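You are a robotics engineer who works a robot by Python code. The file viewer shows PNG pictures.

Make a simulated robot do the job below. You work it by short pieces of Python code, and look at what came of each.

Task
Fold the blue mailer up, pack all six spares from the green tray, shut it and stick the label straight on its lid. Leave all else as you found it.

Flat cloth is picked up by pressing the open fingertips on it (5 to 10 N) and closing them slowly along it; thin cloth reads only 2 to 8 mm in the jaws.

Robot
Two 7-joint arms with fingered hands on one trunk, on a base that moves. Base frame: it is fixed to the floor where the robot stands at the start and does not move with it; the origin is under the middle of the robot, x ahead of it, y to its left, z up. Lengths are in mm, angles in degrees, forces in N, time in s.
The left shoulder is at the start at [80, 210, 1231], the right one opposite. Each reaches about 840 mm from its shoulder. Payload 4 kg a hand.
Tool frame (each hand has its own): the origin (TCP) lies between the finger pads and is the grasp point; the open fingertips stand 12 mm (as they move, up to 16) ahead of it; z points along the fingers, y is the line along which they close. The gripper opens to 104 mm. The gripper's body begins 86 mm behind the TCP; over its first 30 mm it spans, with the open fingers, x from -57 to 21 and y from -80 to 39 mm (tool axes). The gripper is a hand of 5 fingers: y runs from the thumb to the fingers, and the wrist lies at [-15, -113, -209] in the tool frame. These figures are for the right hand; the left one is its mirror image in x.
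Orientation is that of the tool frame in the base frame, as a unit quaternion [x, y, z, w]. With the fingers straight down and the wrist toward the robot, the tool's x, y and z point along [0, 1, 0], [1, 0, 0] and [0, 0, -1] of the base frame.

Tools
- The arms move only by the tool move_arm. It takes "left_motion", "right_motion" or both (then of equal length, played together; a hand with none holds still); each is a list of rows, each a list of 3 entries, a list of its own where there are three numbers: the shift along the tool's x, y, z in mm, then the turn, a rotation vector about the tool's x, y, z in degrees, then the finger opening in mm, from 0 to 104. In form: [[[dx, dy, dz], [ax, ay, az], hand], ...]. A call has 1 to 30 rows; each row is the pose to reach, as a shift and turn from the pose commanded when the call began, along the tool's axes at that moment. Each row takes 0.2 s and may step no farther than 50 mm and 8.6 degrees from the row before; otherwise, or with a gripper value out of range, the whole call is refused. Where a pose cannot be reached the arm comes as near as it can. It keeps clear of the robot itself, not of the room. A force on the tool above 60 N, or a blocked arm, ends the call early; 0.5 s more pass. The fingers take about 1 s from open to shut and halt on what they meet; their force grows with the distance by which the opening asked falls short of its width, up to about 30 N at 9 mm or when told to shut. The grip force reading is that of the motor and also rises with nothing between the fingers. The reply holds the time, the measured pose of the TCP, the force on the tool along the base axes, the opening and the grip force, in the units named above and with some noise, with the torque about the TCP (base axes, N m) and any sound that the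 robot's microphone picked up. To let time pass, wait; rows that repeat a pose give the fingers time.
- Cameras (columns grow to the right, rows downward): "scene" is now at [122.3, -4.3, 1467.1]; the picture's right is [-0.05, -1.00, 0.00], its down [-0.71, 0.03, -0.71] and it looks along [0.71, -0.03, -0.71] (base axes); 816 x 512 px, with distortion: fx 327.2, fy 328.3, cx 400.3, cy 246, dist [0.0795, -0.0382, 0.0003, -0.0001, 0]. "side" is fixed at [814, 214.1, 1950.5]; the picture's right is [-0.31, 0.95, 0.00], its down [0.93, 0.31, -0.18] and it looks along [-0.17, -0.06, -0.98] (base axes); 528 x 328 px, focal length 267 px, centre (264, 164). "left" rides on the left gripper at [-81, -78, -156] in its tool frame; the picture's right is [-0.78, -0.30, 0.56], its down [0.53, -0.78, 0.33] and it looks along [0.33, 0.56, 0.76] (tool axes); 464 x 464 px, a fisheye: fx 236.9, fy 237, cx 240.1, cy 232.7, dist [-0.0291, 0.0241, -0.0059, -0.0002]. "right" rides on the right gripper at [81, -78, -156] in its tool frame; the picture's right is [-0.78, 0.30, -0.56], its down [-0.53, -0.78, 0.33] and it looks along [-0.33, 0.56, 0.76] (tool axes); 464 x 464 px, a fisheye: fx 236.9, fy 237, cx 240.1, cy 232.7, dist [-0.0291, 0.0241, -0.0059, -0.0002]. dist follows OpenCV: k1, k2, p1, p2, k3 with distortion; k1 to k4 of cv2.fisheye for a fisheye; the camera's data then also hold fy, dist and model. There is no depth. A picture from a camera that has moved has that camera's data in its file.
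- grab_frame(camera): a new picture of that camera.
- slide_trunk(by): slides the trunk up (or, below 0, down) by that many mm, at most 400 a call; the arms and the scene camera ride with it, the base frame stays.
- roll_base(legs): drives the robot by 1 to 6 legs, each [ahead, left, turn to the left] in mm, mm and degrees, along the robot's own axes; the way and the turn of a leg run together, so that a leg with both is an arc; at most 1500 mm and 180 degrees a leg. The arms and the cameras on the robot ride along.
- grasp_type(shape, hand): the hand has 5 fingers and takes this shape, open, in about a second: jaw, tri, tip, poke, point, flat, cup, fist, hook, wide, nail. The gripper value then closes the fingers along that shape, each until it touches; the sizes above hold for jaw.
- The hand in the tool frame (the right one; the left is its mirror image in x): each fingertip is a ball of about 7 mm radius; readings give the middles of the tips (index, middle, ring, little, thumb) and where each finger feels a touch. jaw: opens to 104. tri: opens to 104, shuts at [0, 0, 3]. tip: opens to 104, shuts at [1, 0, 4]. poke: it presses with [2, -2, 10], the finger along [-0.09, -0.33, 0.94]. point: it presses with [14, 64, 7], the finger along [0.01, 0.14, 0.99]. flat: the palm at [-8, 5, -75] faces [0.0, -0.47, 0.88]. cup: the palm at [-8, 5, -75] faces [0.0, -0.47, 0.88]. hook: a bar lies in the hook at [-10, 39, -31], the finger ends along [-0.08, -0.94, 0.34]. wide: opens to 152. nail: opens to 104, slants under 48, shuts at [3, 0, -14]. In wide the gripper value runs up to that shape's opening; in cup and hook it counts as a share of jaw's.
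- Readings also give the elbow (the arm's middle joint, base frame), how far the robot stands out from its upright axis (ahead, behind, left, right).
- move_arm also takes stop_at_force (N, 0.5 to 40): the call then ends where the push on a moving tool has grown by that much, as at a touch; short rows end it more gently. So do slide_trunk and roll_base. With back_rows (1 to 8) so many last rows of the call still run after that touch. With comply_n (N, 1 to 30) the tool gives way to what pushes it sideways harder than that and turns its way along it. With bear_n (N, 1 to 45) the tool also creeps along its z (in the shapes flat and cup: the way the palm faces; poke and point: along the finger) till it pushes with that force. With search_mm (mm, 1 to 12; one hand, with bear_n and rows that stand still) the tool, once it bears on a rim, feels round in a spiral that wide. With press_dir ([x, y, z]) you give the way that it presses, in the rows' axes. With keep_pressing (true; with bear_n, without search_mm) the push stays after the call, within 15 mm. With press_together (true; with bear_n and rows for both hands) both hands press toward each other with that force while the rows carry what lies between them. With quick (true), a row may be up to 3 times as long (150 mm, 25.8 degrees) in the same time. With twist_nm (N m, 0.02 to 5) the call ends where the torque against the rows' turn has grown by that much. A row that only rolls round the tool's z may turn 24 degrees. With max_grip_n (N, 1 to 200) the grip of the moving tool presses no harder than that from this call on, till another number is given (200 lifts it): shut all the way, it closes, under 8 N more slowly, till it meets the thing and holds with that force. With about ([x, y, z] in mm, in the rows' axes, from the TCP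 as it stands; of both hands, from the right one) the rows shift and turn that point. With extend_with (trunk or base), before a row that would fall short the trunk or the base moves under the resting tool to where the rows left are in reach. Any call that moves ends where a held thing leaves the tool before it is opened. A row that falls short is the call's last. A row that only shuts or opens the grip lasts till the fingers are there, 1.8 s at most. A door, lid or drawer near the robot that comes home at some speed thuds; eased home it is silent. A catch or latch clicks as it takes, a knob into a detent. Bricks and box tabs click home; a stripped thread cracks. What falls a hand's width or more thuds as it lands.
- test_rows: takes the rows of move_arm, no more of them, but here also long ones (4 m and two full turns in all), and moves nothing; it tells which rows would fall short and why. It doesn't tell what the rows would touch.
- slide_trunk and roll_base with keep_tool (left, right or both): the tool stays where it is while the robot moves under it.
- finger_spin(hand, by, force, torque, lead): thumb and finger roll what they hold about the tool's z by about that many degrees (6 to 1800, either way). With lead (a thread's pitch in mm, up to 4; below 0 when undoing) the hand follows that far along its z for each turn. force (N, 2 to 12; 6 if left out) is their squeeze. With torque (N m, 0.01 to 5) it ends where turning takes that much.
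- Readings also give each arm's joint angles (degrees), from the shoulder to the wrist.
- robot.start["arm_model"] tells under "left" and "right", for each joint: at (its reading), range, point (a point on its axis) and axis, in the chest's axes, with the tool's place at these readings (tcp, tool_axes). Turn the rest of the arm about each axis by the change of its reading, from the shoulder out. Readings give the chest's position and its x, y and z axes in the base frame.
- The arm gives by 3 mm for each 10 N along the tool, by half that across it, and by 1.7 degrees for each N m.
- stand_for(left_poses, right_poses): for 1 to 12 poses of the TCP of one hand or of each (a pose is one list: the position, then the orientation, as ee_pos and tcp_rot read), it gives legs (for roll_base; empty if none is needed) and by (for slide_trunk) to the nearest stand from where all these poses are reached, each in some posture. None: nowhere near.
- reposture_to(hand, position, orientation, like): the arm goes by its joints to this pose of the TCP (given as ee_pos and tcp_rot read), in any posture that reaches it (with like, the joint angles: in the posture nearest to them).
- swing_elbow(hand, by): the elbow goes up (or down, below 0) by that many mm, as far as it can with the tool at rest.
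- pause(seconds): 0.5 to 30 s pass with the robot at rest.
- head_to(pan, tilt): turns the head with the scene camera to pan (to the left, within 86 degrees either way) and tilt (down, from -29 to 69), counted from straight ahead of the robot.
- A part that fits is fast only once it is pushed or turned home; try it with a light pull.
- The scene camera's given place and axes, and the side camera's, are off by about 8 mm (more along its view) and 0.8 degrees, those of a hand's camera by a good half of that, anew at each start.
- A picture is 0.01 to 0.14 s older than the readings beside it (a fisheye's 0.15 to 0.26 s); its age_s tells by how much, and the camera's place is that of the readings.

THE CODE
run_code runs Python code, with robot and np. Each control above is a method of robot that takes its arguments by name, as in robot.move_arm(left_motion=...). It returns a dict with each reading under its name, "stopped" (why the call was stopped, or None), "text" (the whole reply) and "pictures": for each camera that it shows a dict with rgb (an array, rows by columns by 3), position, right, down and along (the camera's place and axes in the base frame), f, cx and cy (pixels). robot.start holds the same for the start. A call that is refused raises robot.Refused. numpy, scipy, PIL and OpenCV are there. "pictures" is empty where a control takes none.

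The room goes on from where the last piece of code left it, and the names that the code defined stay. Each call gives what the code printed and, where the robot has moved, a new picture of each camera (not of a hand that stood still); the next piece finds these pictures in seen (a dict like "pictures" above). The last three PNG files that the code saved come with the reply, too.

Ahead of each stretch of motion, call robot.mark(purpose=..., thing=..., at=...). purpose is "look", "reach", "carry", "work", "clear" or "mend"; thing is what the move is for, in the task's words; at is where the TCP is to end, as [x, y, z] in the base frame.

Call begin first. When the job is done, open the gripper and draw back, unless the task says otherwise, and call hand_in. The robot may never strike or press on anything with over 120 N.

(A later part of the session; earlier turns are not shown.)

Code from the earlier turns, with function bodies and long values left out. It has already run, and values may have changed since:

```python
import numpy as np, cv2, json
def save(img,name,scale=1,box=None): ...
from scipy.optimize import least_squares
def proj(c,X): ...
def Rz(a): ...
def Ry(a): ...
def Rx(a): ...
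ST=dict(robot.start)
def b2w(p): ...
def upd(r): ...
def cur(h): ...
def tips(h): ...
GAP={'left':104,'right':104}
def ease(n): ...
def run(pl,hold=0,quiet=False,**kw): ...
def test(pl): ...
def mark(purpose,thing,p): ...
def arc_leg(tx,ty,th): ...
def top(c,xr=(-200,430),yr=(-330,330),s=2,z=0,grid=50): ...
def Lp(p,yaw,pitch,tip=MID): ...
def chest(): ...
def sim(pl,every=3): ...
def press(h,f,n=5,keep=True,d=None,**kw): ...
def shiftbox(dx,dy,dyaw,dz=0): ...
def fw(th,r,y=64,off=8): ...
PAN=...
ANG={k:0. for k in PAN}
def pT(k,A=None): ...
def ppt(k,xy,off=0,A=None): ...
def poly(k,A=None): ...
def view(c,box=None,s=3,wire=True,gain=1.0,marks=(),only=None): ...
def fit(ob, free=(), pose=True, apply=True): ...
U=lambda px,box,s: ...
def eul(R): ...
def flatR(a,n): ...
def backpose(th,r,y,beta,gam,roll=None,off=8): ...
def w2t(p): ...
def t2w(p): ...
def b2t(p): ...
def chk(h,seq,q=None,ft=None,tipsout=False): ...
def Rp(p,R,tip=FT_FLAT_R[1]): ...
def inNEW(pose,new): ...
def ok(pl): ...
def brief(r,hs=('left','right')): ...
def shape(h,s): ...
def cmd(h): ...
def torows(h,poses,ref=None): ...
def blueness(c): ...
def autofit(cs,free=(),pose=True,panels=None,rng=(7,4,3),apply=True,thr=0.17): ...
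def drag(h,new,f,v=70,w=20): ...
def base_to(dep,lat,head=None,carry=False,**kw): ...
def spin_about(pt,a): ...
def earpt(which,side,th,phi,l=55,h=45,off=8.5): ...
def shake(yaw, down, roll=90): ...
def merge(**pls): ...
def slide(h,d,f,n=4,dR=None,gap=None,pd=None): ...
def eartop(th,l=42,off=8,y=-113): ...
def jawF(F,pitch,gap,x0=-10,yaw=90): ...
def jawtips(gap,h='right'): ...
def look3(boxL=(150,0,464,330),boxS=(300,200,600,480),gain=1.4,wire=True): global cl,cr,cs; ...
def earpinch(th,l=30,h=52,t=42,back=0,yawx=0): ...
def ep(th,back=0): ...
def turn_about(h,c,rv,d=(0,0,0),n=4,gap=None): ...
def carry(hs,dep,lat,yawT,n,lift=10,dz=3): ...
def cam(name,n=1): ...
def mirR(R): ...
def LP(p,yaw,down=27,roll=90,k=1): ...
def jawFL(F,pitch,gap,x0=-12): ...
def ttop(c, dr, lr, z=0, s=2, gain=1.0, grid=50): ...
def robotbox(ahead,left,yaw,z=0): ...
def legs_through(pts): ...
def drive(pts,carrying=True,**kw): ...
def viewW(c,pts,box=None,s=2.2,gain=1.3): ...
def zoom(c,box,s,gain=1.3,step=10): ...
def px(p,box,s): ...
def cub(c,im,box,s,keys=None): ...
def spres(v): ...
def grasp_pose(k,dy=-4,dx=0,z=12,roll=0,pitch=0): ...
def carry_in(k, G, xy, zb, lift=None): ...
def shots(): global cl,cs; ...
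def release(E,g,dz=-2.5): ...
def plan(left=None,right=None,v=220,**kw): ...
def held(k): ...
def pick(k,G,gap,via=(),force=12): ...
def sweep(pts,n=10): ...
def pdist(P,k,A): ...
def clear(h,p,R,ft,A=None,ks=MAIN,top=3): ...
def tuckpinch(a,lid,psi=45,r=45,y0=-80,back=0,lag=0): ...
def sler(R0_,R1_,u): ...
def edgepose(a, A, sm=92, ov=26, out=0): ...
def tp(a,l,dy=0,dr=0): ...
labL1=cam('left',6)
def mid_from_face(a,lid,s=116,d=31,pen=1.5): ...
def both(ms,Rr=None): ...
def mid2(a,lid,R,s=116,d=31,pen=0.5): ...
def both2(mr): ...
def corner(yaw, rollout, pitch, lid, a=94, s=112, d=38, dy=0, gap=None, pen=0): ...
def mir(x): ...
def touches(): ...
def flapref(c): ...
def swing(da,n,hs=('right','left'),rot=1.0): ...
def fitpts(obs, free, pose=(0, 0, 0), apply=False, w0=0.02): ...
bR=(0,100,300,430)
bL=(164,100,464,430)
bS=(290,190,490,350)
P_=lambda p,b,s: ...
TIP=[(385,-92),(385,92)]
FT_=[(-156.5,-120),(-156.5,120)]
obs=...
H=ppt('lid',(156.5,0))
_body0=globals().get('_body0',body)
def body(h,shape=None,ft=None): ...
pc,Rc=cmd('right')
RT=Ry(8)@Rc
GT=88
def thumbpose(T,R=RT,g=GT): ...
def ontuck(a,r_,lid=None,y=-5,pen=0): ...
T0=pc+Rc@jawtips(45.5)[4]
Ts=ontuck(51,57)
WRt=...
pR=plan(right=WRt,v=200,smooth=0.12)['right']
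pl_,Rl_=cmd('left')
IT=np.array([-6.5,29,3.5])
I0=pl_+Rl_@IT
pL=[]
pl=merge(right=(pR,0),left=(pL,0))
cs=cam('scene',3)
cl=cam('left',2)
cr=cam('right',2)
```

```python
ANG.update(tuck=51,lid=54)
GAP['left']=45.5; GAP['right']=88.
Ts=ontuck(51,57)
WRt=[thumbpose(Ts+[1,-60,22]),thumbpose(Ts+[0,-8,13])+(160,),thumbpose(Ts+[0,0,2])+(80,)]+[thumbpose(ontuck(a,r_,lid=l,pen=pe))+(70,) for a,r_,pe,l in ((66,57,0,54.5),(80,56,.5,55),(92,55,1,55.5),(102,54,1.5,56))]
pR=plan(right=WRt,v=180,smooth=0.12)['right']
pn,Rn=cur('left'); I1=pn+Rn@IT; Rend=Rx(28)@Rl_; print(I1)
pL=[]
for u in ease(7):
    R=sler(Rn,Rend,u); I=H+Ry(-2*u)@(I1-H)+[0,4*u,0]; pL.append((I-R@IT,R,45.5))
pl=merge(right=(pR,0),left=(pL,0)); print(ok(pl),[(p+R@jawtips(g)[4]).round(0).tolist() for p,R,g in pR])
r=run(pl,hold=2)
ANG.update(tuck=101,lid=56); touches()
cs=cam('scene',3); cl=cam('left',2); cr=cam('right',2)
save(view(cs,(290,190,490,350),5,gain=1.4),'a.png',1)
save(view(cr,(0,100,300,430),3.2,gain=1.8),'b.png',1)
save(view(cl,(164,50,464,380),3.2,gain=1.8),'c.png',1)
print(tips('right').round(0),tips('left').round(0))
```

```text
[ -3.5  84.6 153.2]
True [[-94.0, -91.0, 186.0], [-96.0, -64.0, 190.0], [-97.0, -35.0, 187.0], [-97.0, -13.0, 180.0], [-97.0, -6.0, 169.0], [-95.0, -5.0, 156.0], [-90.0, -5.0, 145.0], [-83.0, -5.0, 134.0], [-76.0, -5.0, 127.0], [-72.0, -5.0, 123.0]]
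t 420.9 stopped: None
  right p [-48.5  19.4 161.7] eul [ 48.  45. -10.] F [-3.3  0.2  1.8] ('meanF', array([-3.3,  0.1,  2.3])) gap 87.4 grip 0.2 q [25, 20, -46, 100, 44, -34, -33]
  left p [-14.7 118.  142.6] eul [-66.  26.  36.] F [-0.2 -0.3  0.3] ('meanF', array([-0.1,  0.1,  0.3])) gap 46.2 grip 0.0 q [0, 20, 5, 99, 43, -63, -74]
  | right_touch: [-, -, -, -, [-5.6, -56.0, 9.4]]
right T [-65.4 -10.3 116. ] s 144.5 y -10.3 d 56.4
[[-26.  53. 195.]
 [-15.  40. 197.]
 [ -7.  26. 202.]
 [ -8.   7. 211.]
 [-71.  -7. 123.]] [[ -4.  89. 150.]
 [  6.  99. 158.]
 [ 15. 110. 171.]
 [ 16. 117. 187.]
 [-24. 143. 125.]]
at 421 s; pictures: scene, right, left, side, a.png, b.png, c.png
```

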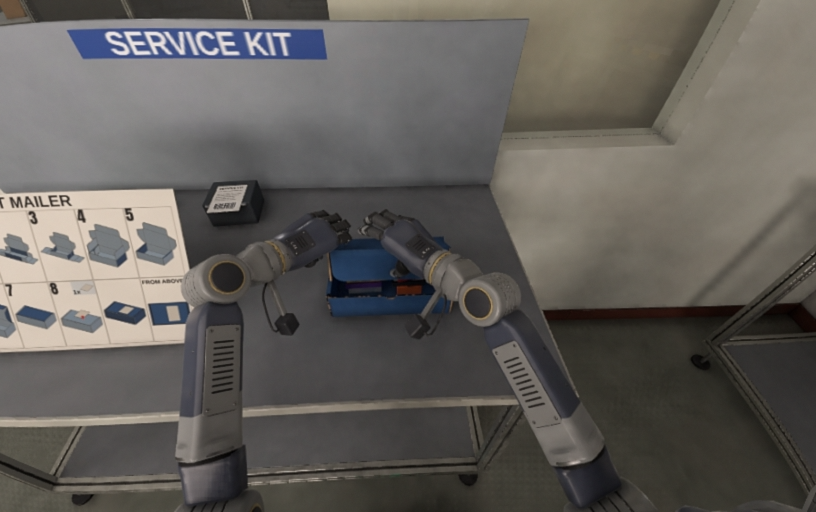

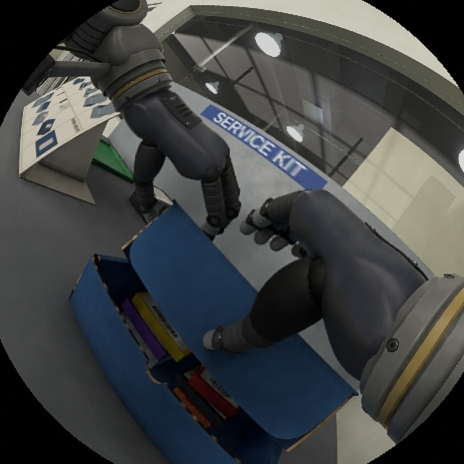

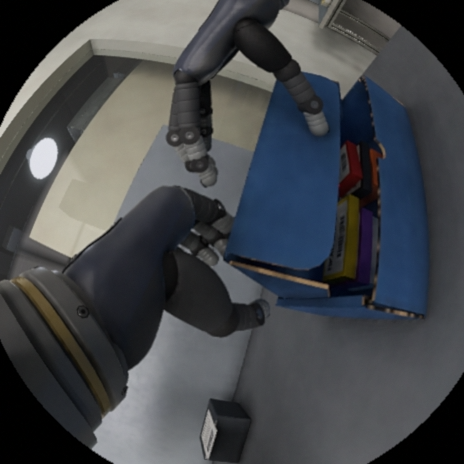

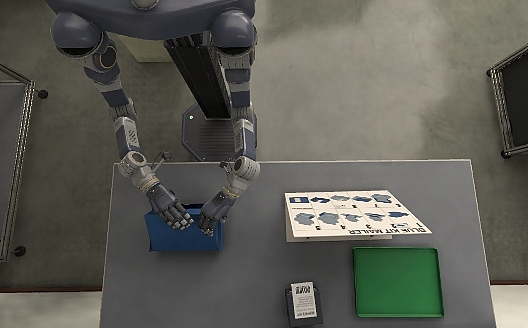

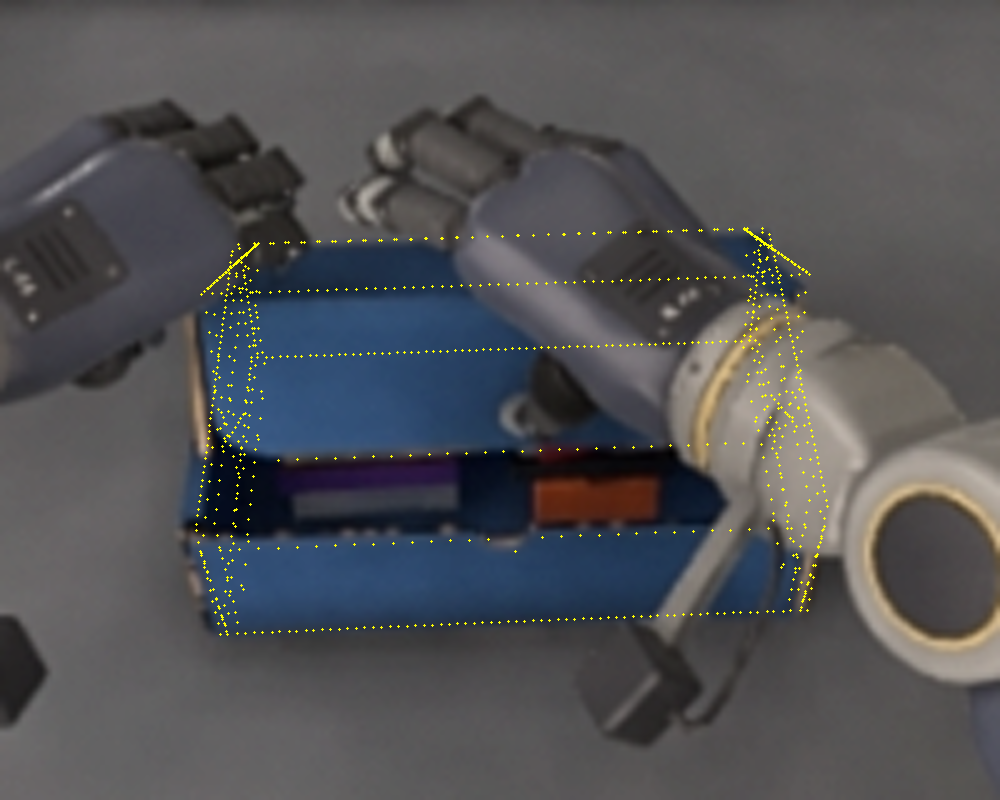

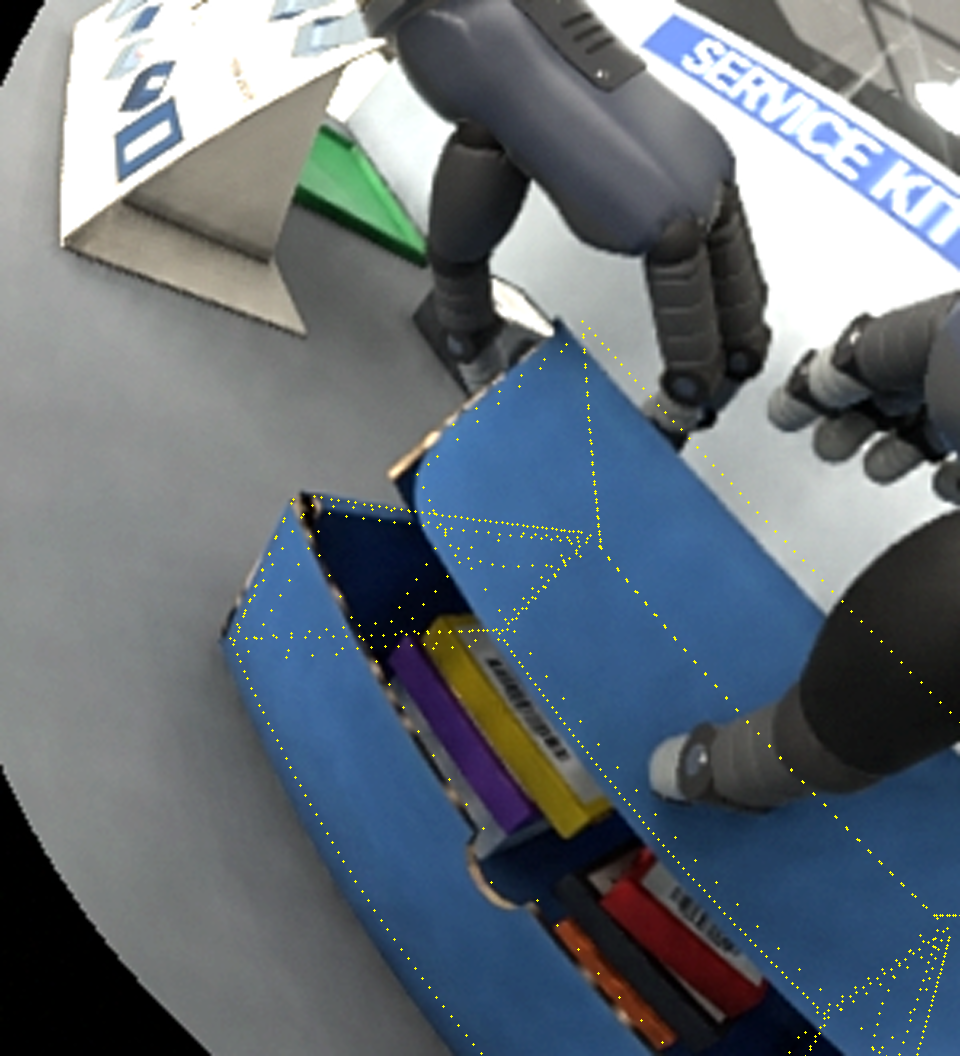

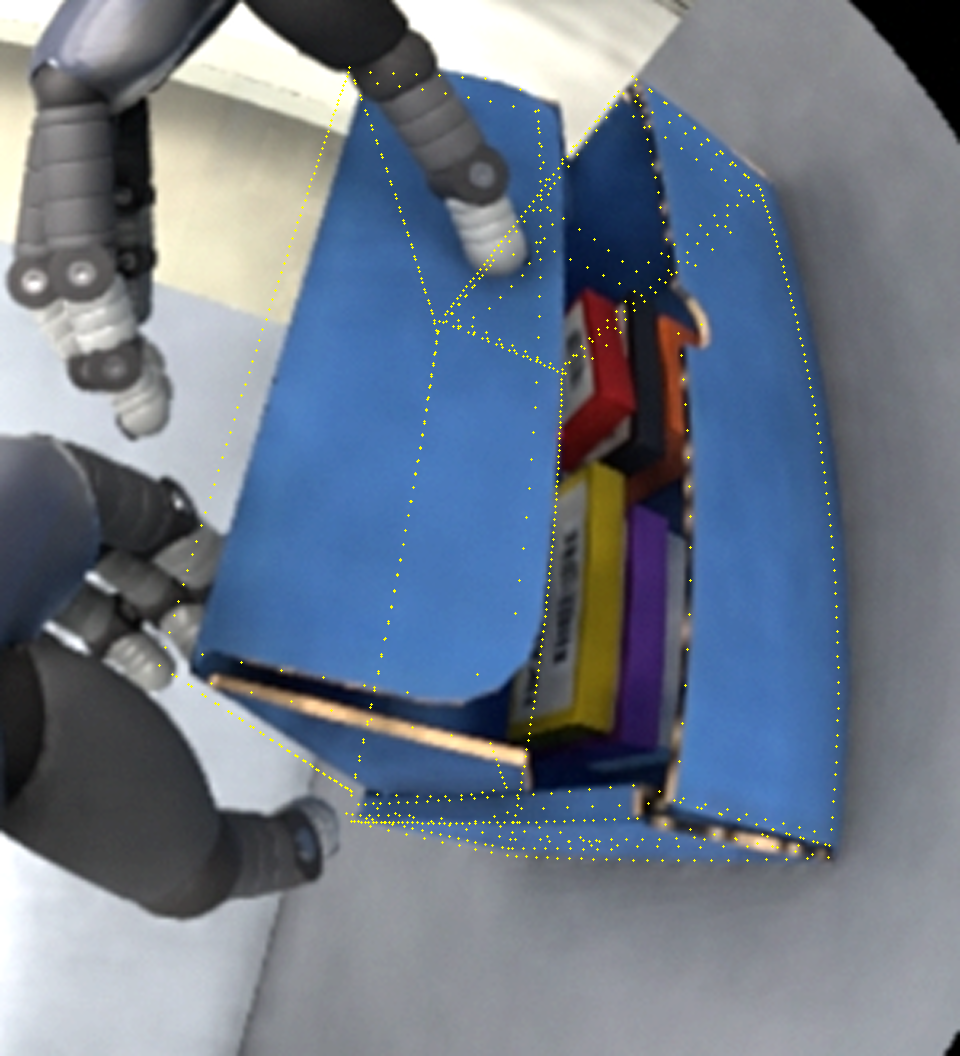

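```python
bL2=(164,50,464,380); KH=[(315,-116),(315,116)]
obs=[(cl,P_(p,bL2,3.2),'lid',KH,-1.5) for p in [(275,380),(232,525)]]+[(cl,P_(p,bL2,3.2),'tuck',TIP) for p in [(563,300),(556,520)]]
obs+=[(cr,P_(p,bR,3.2),'lid',KH,-1.5) for p in [(690,455),(825,610)]]+[(cr,P_(p,bR,3.2),'tuck',TIP) for p in [(480,620),(640,840)]]
obs+=[(cs,P_((300,295),bS,5),'lid',KH,-1.5),(cs,P_((330,457),bS,5),'tuck',TIP)]
fitpts(obs,('lid','tuck'),apply=True)
print(ppt('lid',(315,0)).round(1),ppt('tuck',(385,0)).round(1))
T=tips('right')[4]; Rt,tt=pT('tuck',ANG); print('thumb in tuck',(Rt.T@(T-tt)-[315,0,0]).round(1))
Rl,tl=pT('lid',ANG); print('index in lid',(Rl.T@(tips('left')[0]-tl)-[156.5,0,0]).round(1))
obs=[(cs,P_(p,bS,5),'front',FT_) for p in [(370,533),(700,526)]]+[(cr,P_(p,bR,3.2),'front',FT_) for p in [(352,620),(455,800),(560,950)]]+[(cl,P_(p,bL2,3.2),'front',FT_) for p in [(665,210),(688,480),(682,700)]]
fitpts(obs,('front',))
```

```text
fit [0. 0. 0.] {'lid': 58.8, 'tuck': 104.9} res [-1.7 -1.6  0.  -0.4  3.3  1.4  0.3 -1.3  2.4  2. ]
[-47.6   0.  163.3] [-70.2   0.   97. ]
thumb in tuck [45.2 -7.  -8.9]
index in lid [115.   89.5 -13.2]
fit [0. 0. 0.] {'front': 81.4} res [ 2.4  1.2  0.2 -1.7 -3.9 -0.9  0.8  1.2]
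at 421 s; pictures: none, as the robot has not moved
```

```python
pcR,RcR=cmd('right'); pcL,RcL=cmd('left')
Tc=pcR+RcR@jawtips(88)[4]; Ic=pcL+RcL@IT; print(Tc,Ic)
l0=ANG['lid']; l1=71.5; rowsR=[]; rowsL=[]
base_T=ontuck(105,47,l0,y=Tc[1]); base_I=ppt('lid',(156.5+115,Ic[1]),-13.2)
for u in ease(5):
    l=l0+(l1-l0)*u
    T=Tc+ontuck(105-4*u,47,l,y=Tc[1])-base_T; rowsR.append((T-RcR@jawtips(88)[4],RcR,88.))
    I=Ic+ppt('lid',(156.5+115,Ic[1]),-13.2+4*min(1,2*u),dict(ANG,lid=l))-base_I; rowsL.append((I-RcL@IT,RcL,45.5))
    print(T.round(1),I.round(1))
pl={'right':rowsR,'left':rowsL}
A=dict(ANG,lid=l1,tuck=101); print(clear('right',*rowsR[-1][:2],jawtips(88),A,top=4),clear('left',*rowsL[-1][:2],jawtips(45,'left'),A,top=4))
if ok(pl):
    mark('work','blue mailer (guide the tuck flap in)',rowsR[-1][0])
    r=run(pl,hold=2); ANG.update(A); touches()
    cs=cam('scene',3); cl=cam('left',2); cr=cam('right',2)
    save(view(cs,(290,190,490,350),5,gain=1.4),'a.png',1)
    save(view(cr,(0,100,300,430),3.2,gain=1.8),'b.png',1)
    save(view(cl,(164,50,464,380),3.2,gain=1.8),'c.png',1)
```

```text
[-70.5  -6.9 122.4] [ -5.8  90.3 149.4]
[-72.1  -6.9 118.3] [ -8.4  90.3 146. ]
[-74.9  -6.9 109.8] [-13.2  90.3 139.1]
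[-77.3  -6.9 101.2] [-17.1  90.3 132.7]
[-79.3  -6.9  92.4] [-20.2  90.3 127.1]
[-80.   -6.9  88.4] [-21.5  90.3 124.5]
[(-2, 'tuck', 'thumb'), (8, 'front', 'thumb'), (26, 'lid', 'thumb'), (64, 'dustL', 'index')] [(-1, 'lid', 'index'), (15, 'dustL', 'thumb'), (17, 'tuck', 'index'), (21, 'outL', 'thumb')]
t 422.5 stopped: None
  right p [-58.2  19.4 125.6] eul [ 48.  46. -10.] F [-2.8 -0.6  0.9] ('meanF', array([-3. ,  0.3,  0.6])) gap 88.6 grip 0.0 q [28, 14, -49, 98, 50, -31, -44]
  left p [-29.5 117.5 118.6] eul [-66.  26.  36.] F [1.4 0.1 2.5] ('meanF', array([1.3, 0.6, 2.3])) gap 45.9 grip 0.0 q [0, 15, 5, 100, 45, -60, -78]
  | left_touch: [[-10.3, 26.9, 6.2], -, -, -, -]
  | right_touch: [-, -, -, -, [-3.5, -50.6, 6.8]]
right T [-75.4  -6.9  85.2] s 152.6 y -6.9 d 48.1
left I [-22.1  89.  120.5] s 115.4 y 89.0 d -3.9
at 423 s; pictures: scene, right, left, side, a.png, b.png, c.png
```

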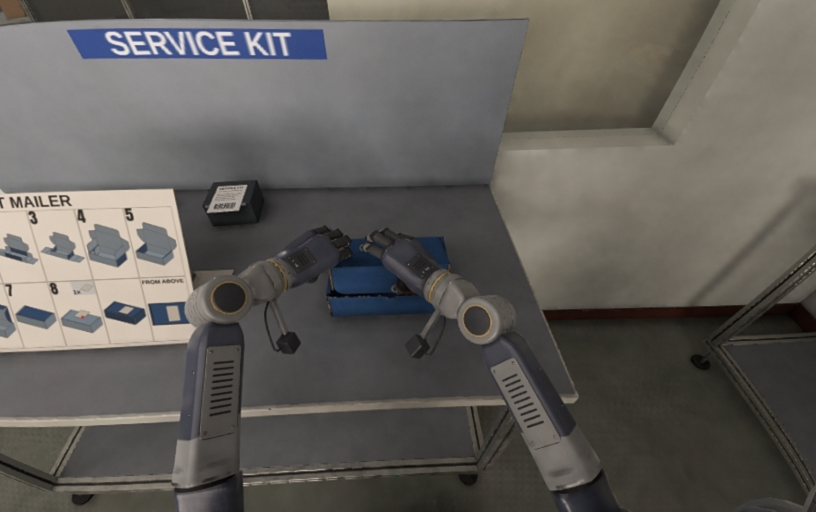

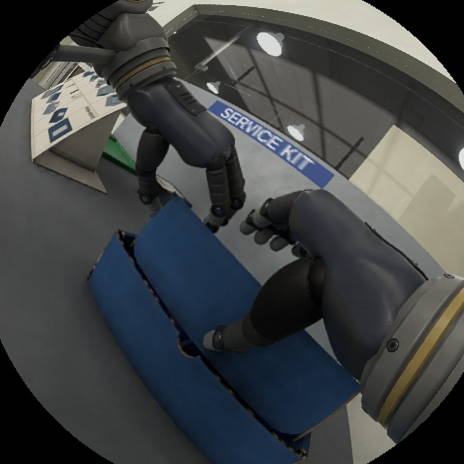

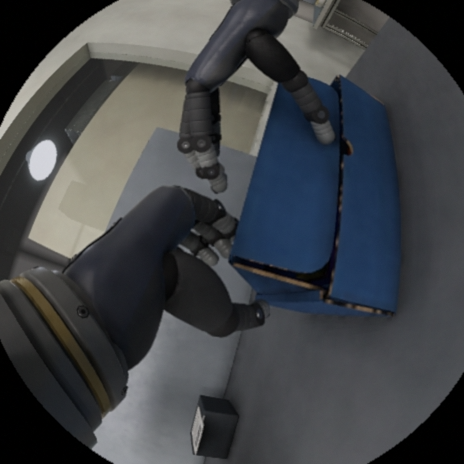

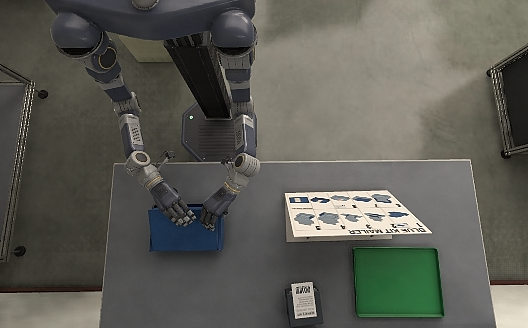

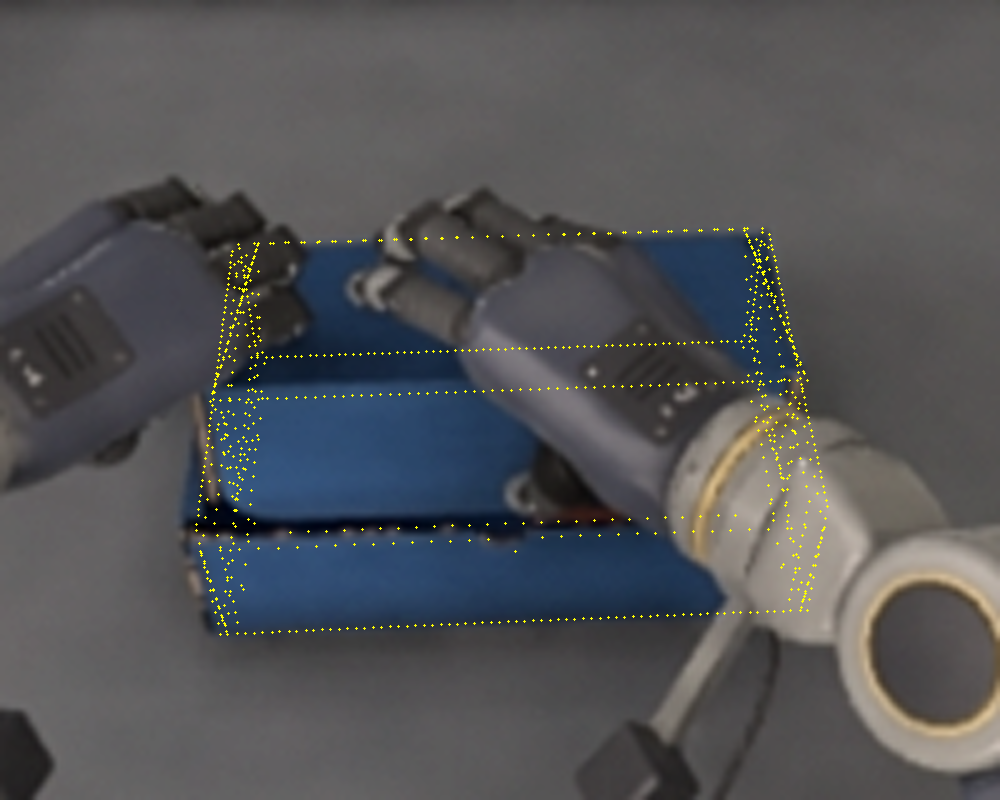

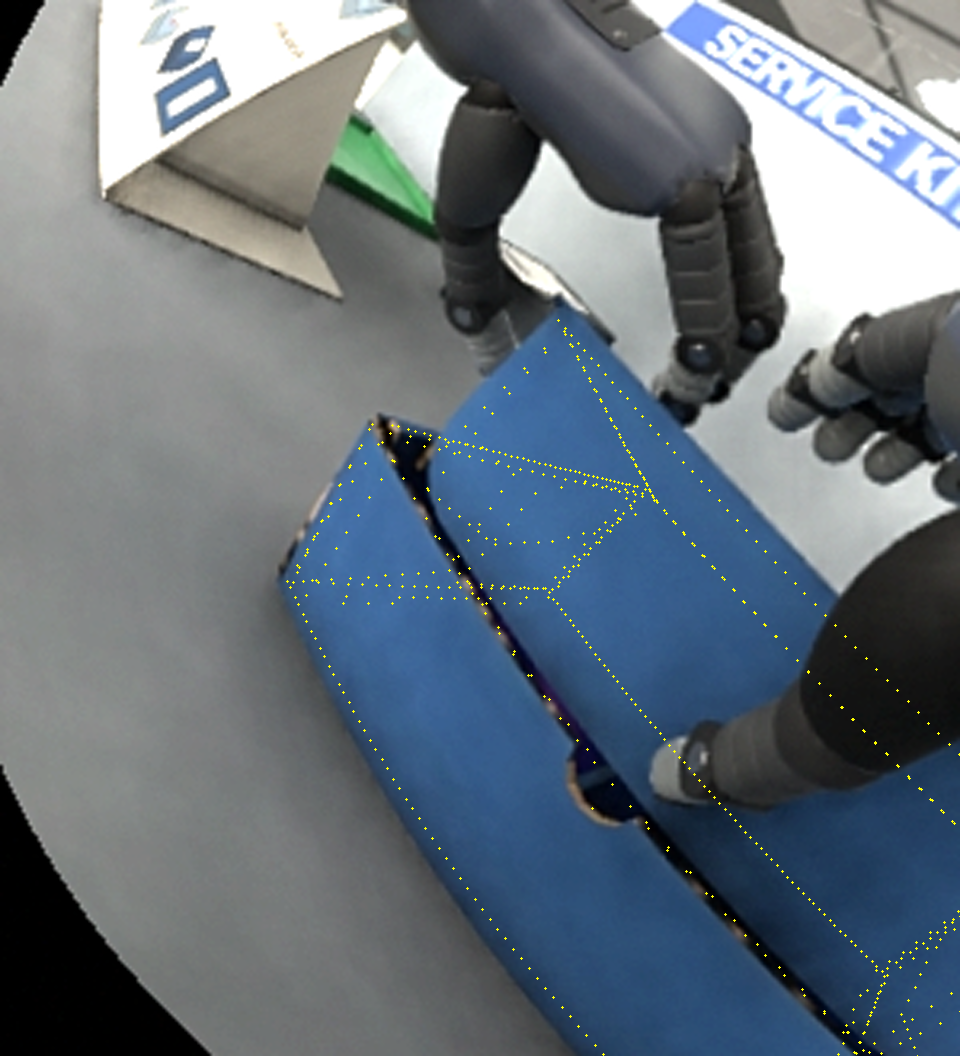

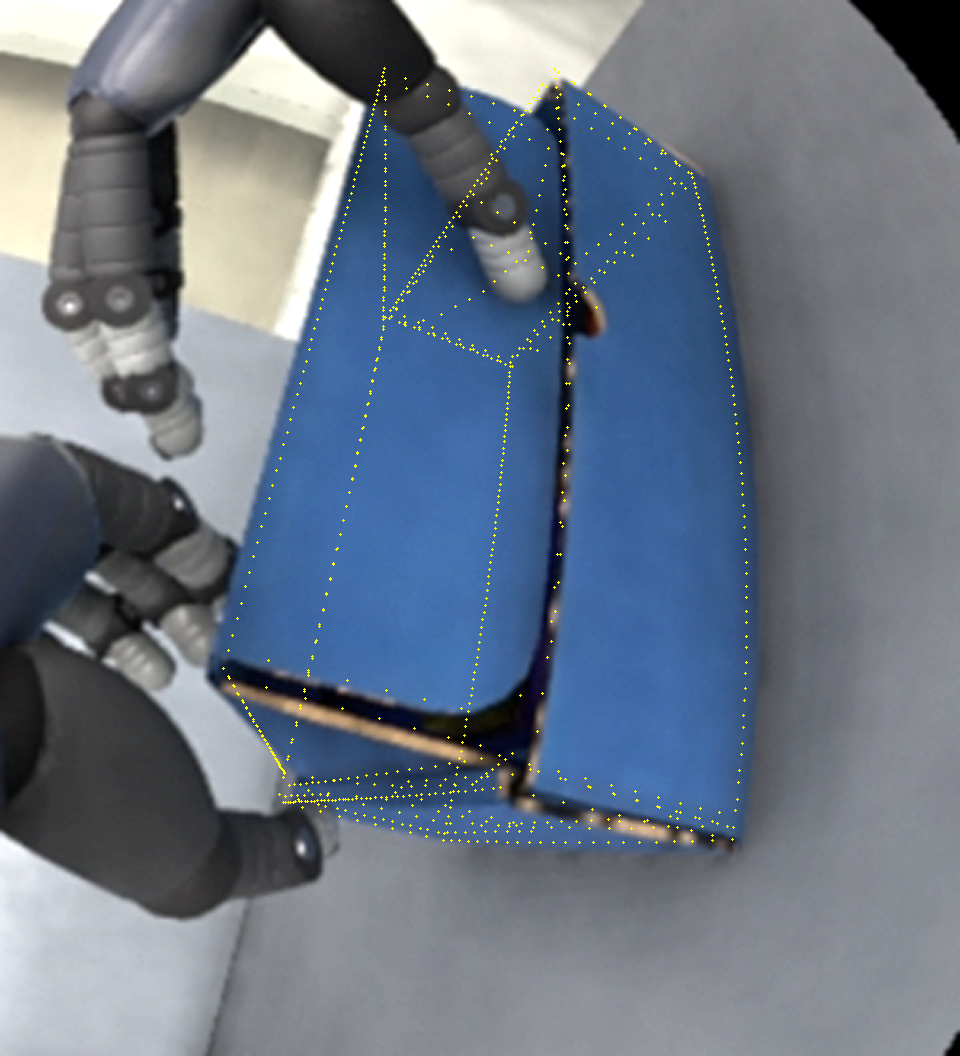

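```python
pcR,RcR=cmd('right'); pcL,RcL=cmd('left'); Ic=pcL+RcL@IT; Tc=pcR+RcR@jawtips(88)[4]
l0=71.5; l1=91.5; rowsL=[]; base_I=ppt('lid',(156.5+115,Ic[1]),-9.2)
for u in ease(7):
    l=l0+(l1-l0)*u; I=Ic+ppt('lid',(156.5+115,Ic[1]),-9.2,dict(ANG,lid=l))-base_I; R=Rx(4*u)@RcL; rowsL.append((I-R@IT,R,45.5)); print(I.round(1))
pR=plan(right=[thumbpose(Tc+[-18,-6,8])+(70,),((-75,-70,175),RcR,70),((-55,-170,180),RcR,40)],v=200)['right']
pl=merge(right=(pR,2),left=(rowsL,0)); print(ok(pl),len(pl['left']))
print(clear('left',*rowsL[-1][:2],jawtips(45,'left'),dict(ANG,lid=l1,tuck=90),top=4))
print([ (p+R@jawtips(g)[4]).round(0).tolist() for p,R,g in pR])
mark('work','blue mailer (press the lid shut)',rowsL[-1][0])
r=run(pl,hold=1); ANG.update(lid=90.5,tuck=86); touches()
cs=cam('scene',3); cl=cam('left',2); cr=cam('right',2)
save(view(cs,(290,190,490,350),5,gain=1.4),'a.png',1)
save(view(cr,(0,100,300,430),3.2,gain=1.8),'b.png',1)
save(view(cl,(164,50,464,380),3.2,gain=1.8),'c.png',1)
```

```text
[-22.3  89.6 121.7]
[-24.8  89.6 115.5]
[-27.   89.6 109.1]
[-28.8  89.6 102.5]
[-30.3  89.6  95.9]
[-31.3  89.6  89.2]
[-31.6  89.6  86.2]
True 10
[(0, 'lid', 'index'), (5, 'outL', 'thumb'), (12, 'inL', 'thumb'), (16, 'dustL', 'thumb')]
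[[-87.0, -9.0, 90.0], [-94.0, -20.0, 97.0], [-96.0, -42.0, 112.0], [-94.0, -74.0, 130.0], [-88.0, -107.0, 143.0], [-79.0, -141.0, 151.0], [-71.0, -168.0, 156.0], [-66.0, -184.0, 158.0]]
t 425.9 stopped: None
  right p [ -53.7 -170.1  181.1] eul [48. 46. -9.] F [ 0.2 -0.5 -0.1]  gap 38.5 grip 0.1 q [51, 23, -37, 99, 78, -59, -60]
  left p [-40.2 118.5  81.2] eul [-67.  22.  38.] F [0.8 0.1 1.8]  gap 46.5 grip 0.3 q [-1, 10, 4, 100, 44, -55, -82]
  | left_touch: [[-10.4, 30.8, 10.6], -, -, -, -]
left I [-28.3  86.5  79.4] s 112.7 y 86.5 d -0.0
at 426 s; pictures: scene, right, left, side, a.png, b.png, c.png
```

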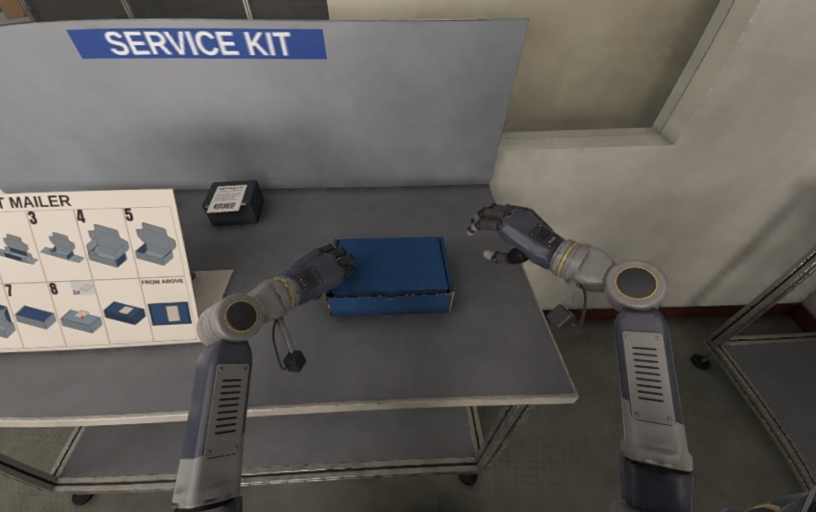

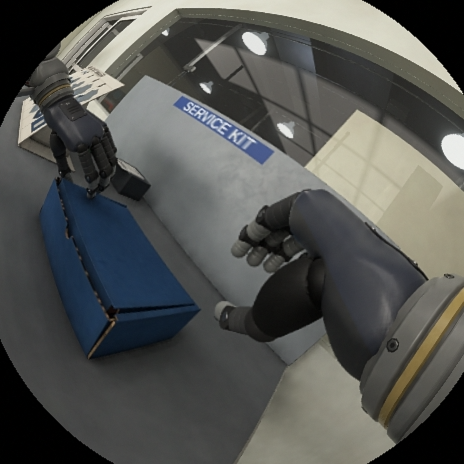

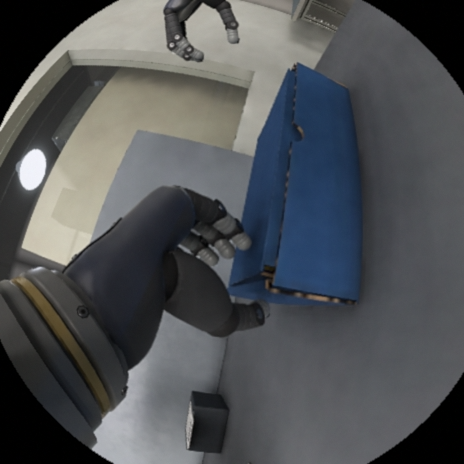

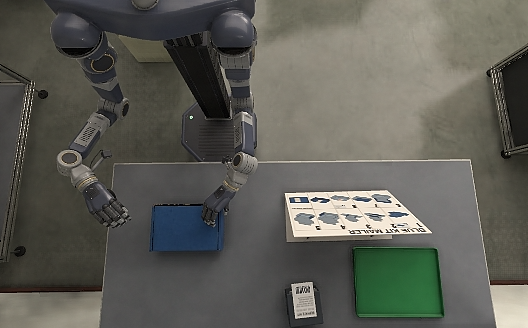

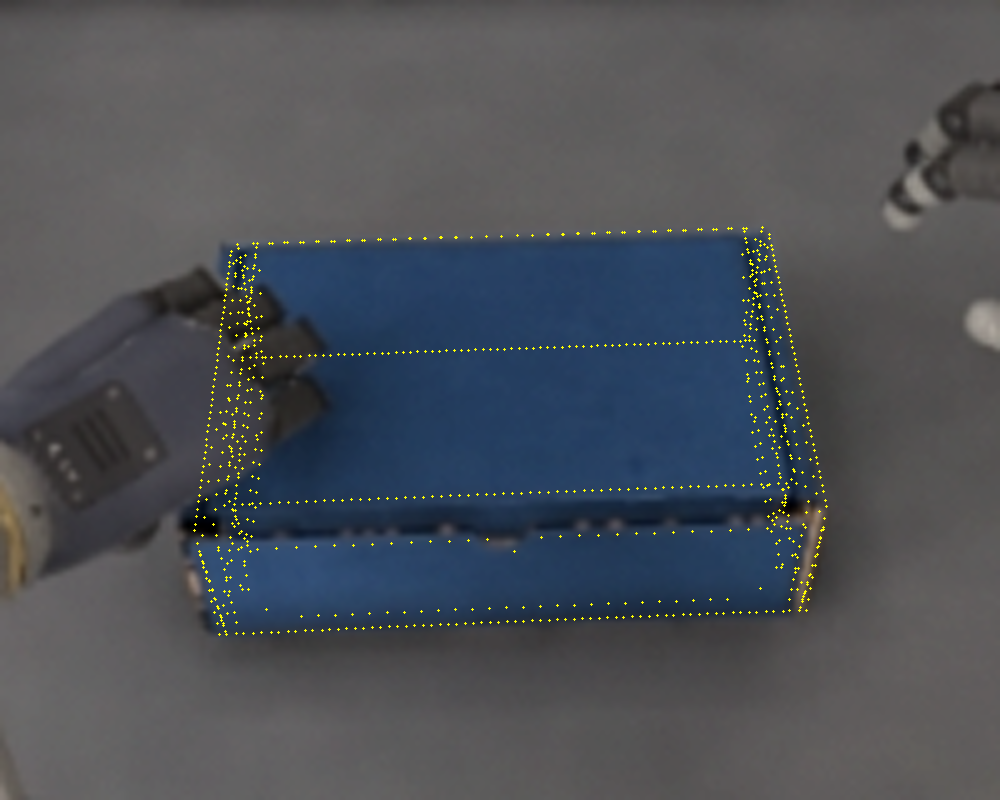

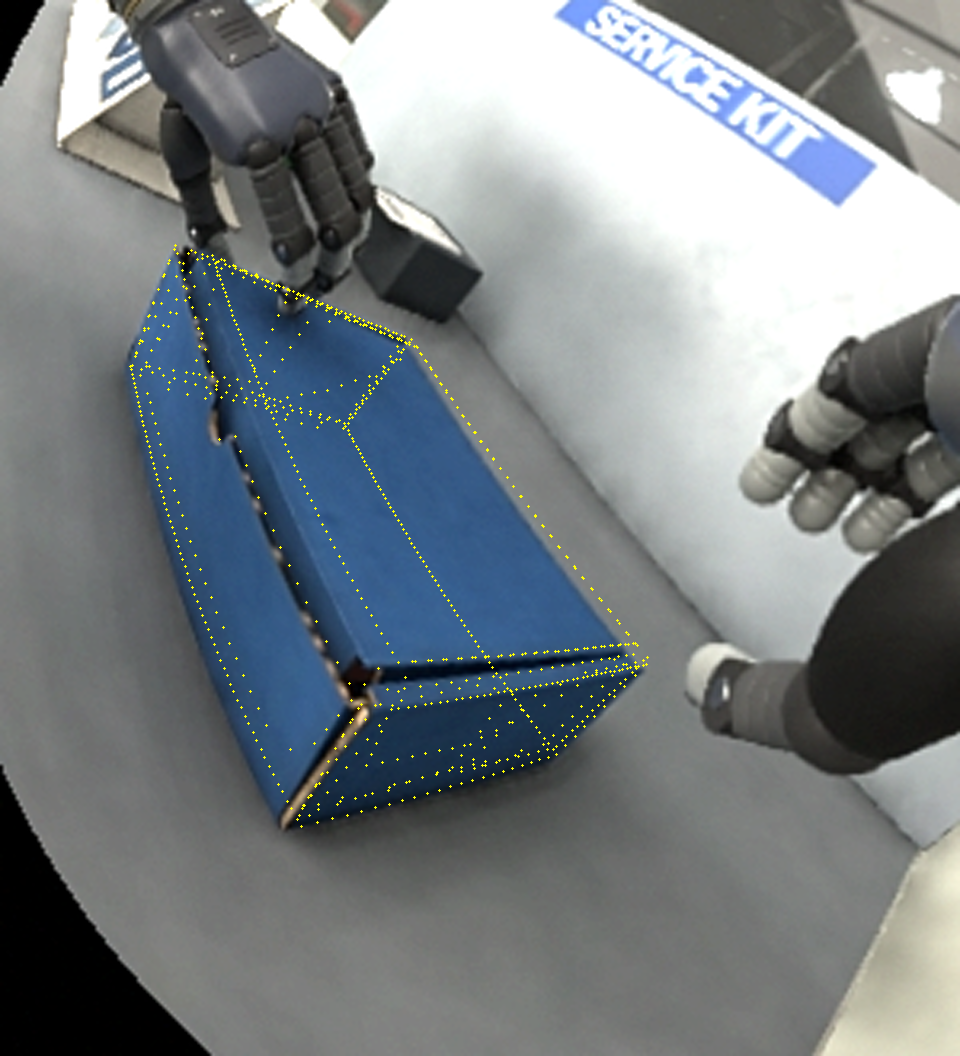

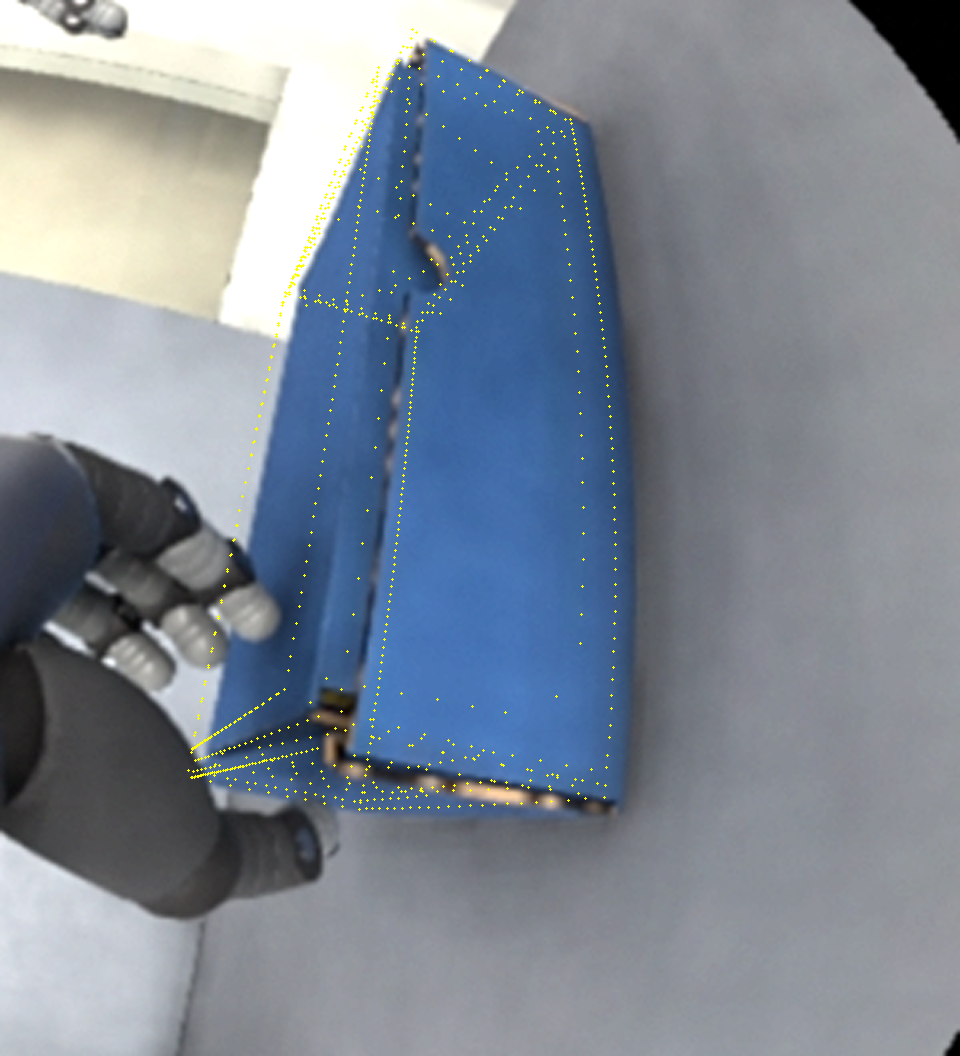

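```python
r=press('left',7,n=7,keep=False,d=(0,0,-1))
touches(); print(r['text'][-500:])
cs=cam('scene',3); cl=cam('left',2); cr=cam('right',2)
save(view(cr,(20,140,260,380),4,gain=2,wire=False),'b.png',1)
save(view(cl,(180,50,400,330),3.6,gain=1.8,wire=False),'c.png',1)
```

```text
t 427.7 stopped: None
  left p [-40.1 117.7  74.2] eul [-67.  23.  38.] F [0.3 1.2 3.4] ('meanF', array([-0.5,  0.3,  2.8])) gap 45.9 grip 0.1 q [-1, 10, 4, 99, 45, -54, -84]
  | left_touch: [[-9.4, 32.6, 11.9], -, -, -, -]
left I [-26.2  84.6  72.7] s 110.3 y 84.6 d 6.6
.6], [-41.5, 30.0, -11.7], [-0.1, -27.9, 2.7]]
right_joint angles: [51.1, 22.8, -37.2, 99.0, 78.5, -59.3, -59.9]
right_elbow: [593.6, -477.2, 945.7]
left joints allow a turn about the tool's z of: [240.0, -30.0]
trunk travel left (down, up): [-605.0, 235.0]
robot x, y, heading: [371.2, -236.9, 18.4]
stands out: [608.0, 270.0, 286.0, 393.0]
chest position: [372.7, -235.4, 1229.8]
chest axes: [[0.9484, 0.3171, -0.0018], [-0.3171, 0.9484, 0.0003], [0.0018, 0.0003, 1.0]]
head pan, tilt: [-2.6, 44.9]
at 428 s; pictures: scene, left, side, b.png, c.png
```

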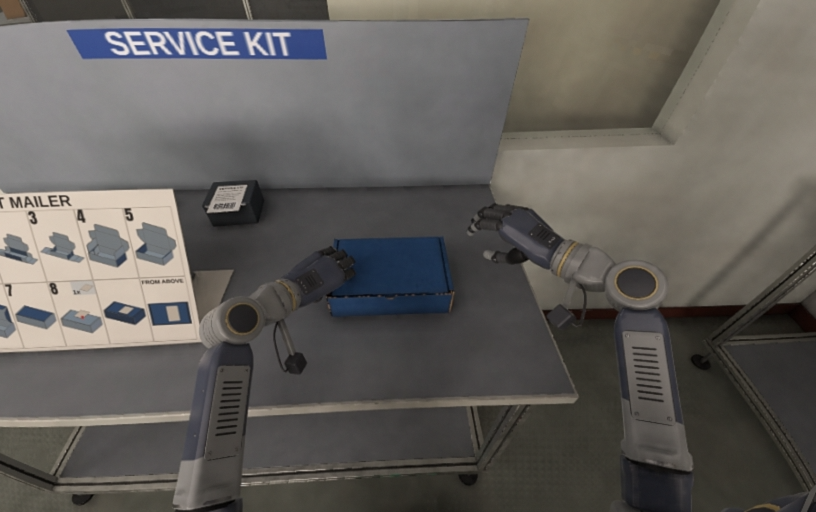

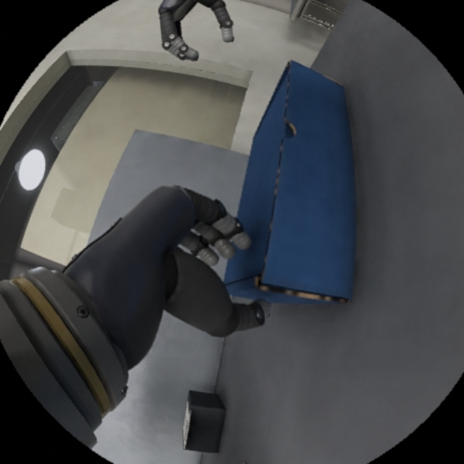

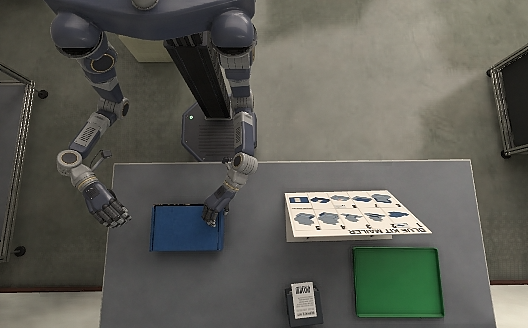

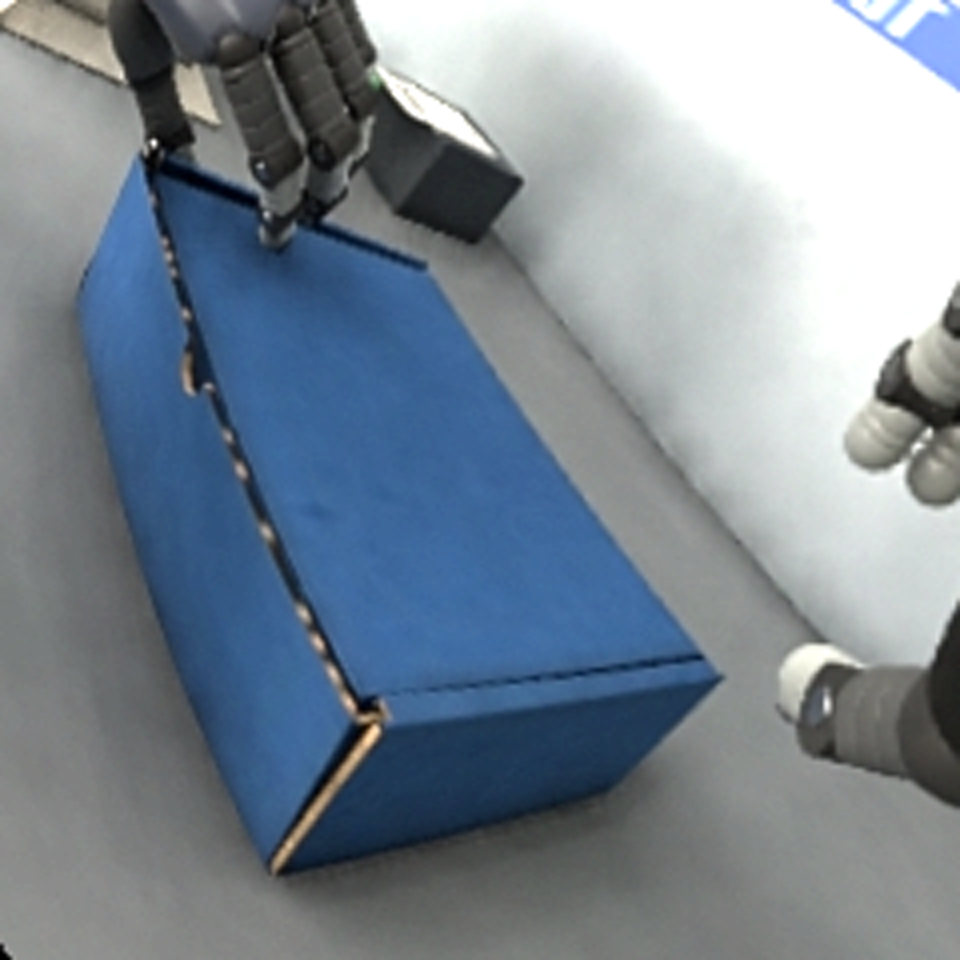

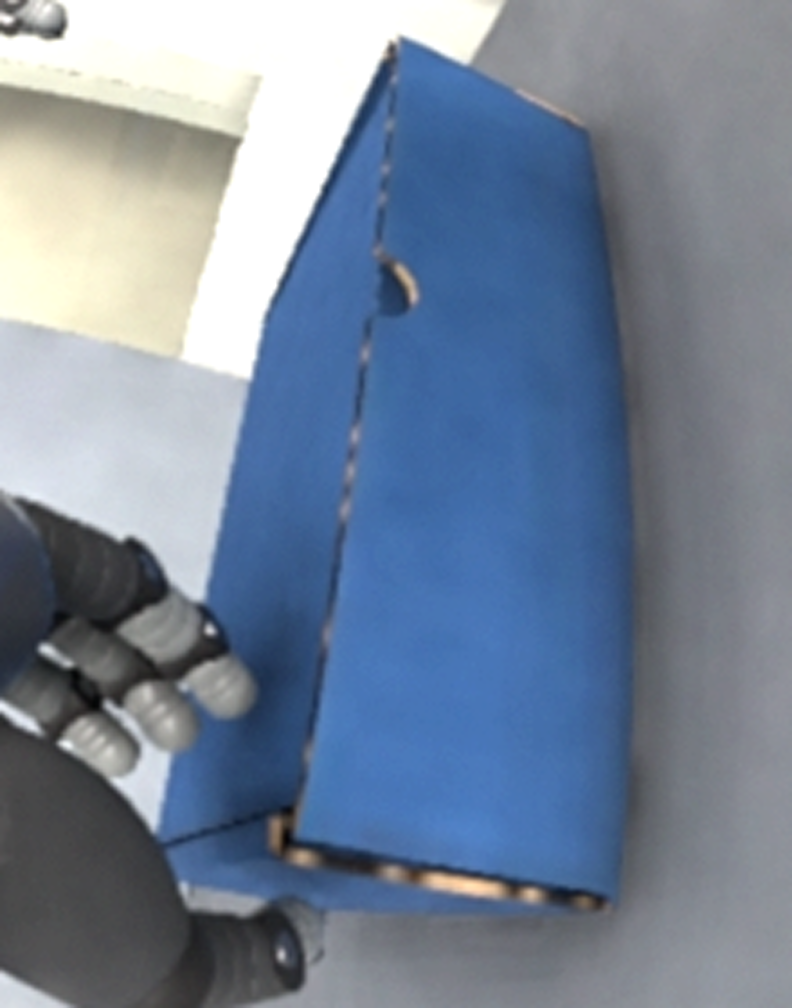

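```python
ANG.update(lid=91,back=90,tuck=86,front=85)
labS2=cam('scene',8); labT=cam('side',8); labL2=cl; labR2=cr
save(zoom(labL1,(70,10,180,110),9,gain=1.5),'a.png',1)
save(zoom(labS2,(195,172,275,232),12,gain=1.5),'b.png',1)
save(zoom(labT,(278,275,334,328),16,gain=1.3,step=5),'c.png',1)
```

```text
at 428 s; pictures: a.png, b.png, c.png
```

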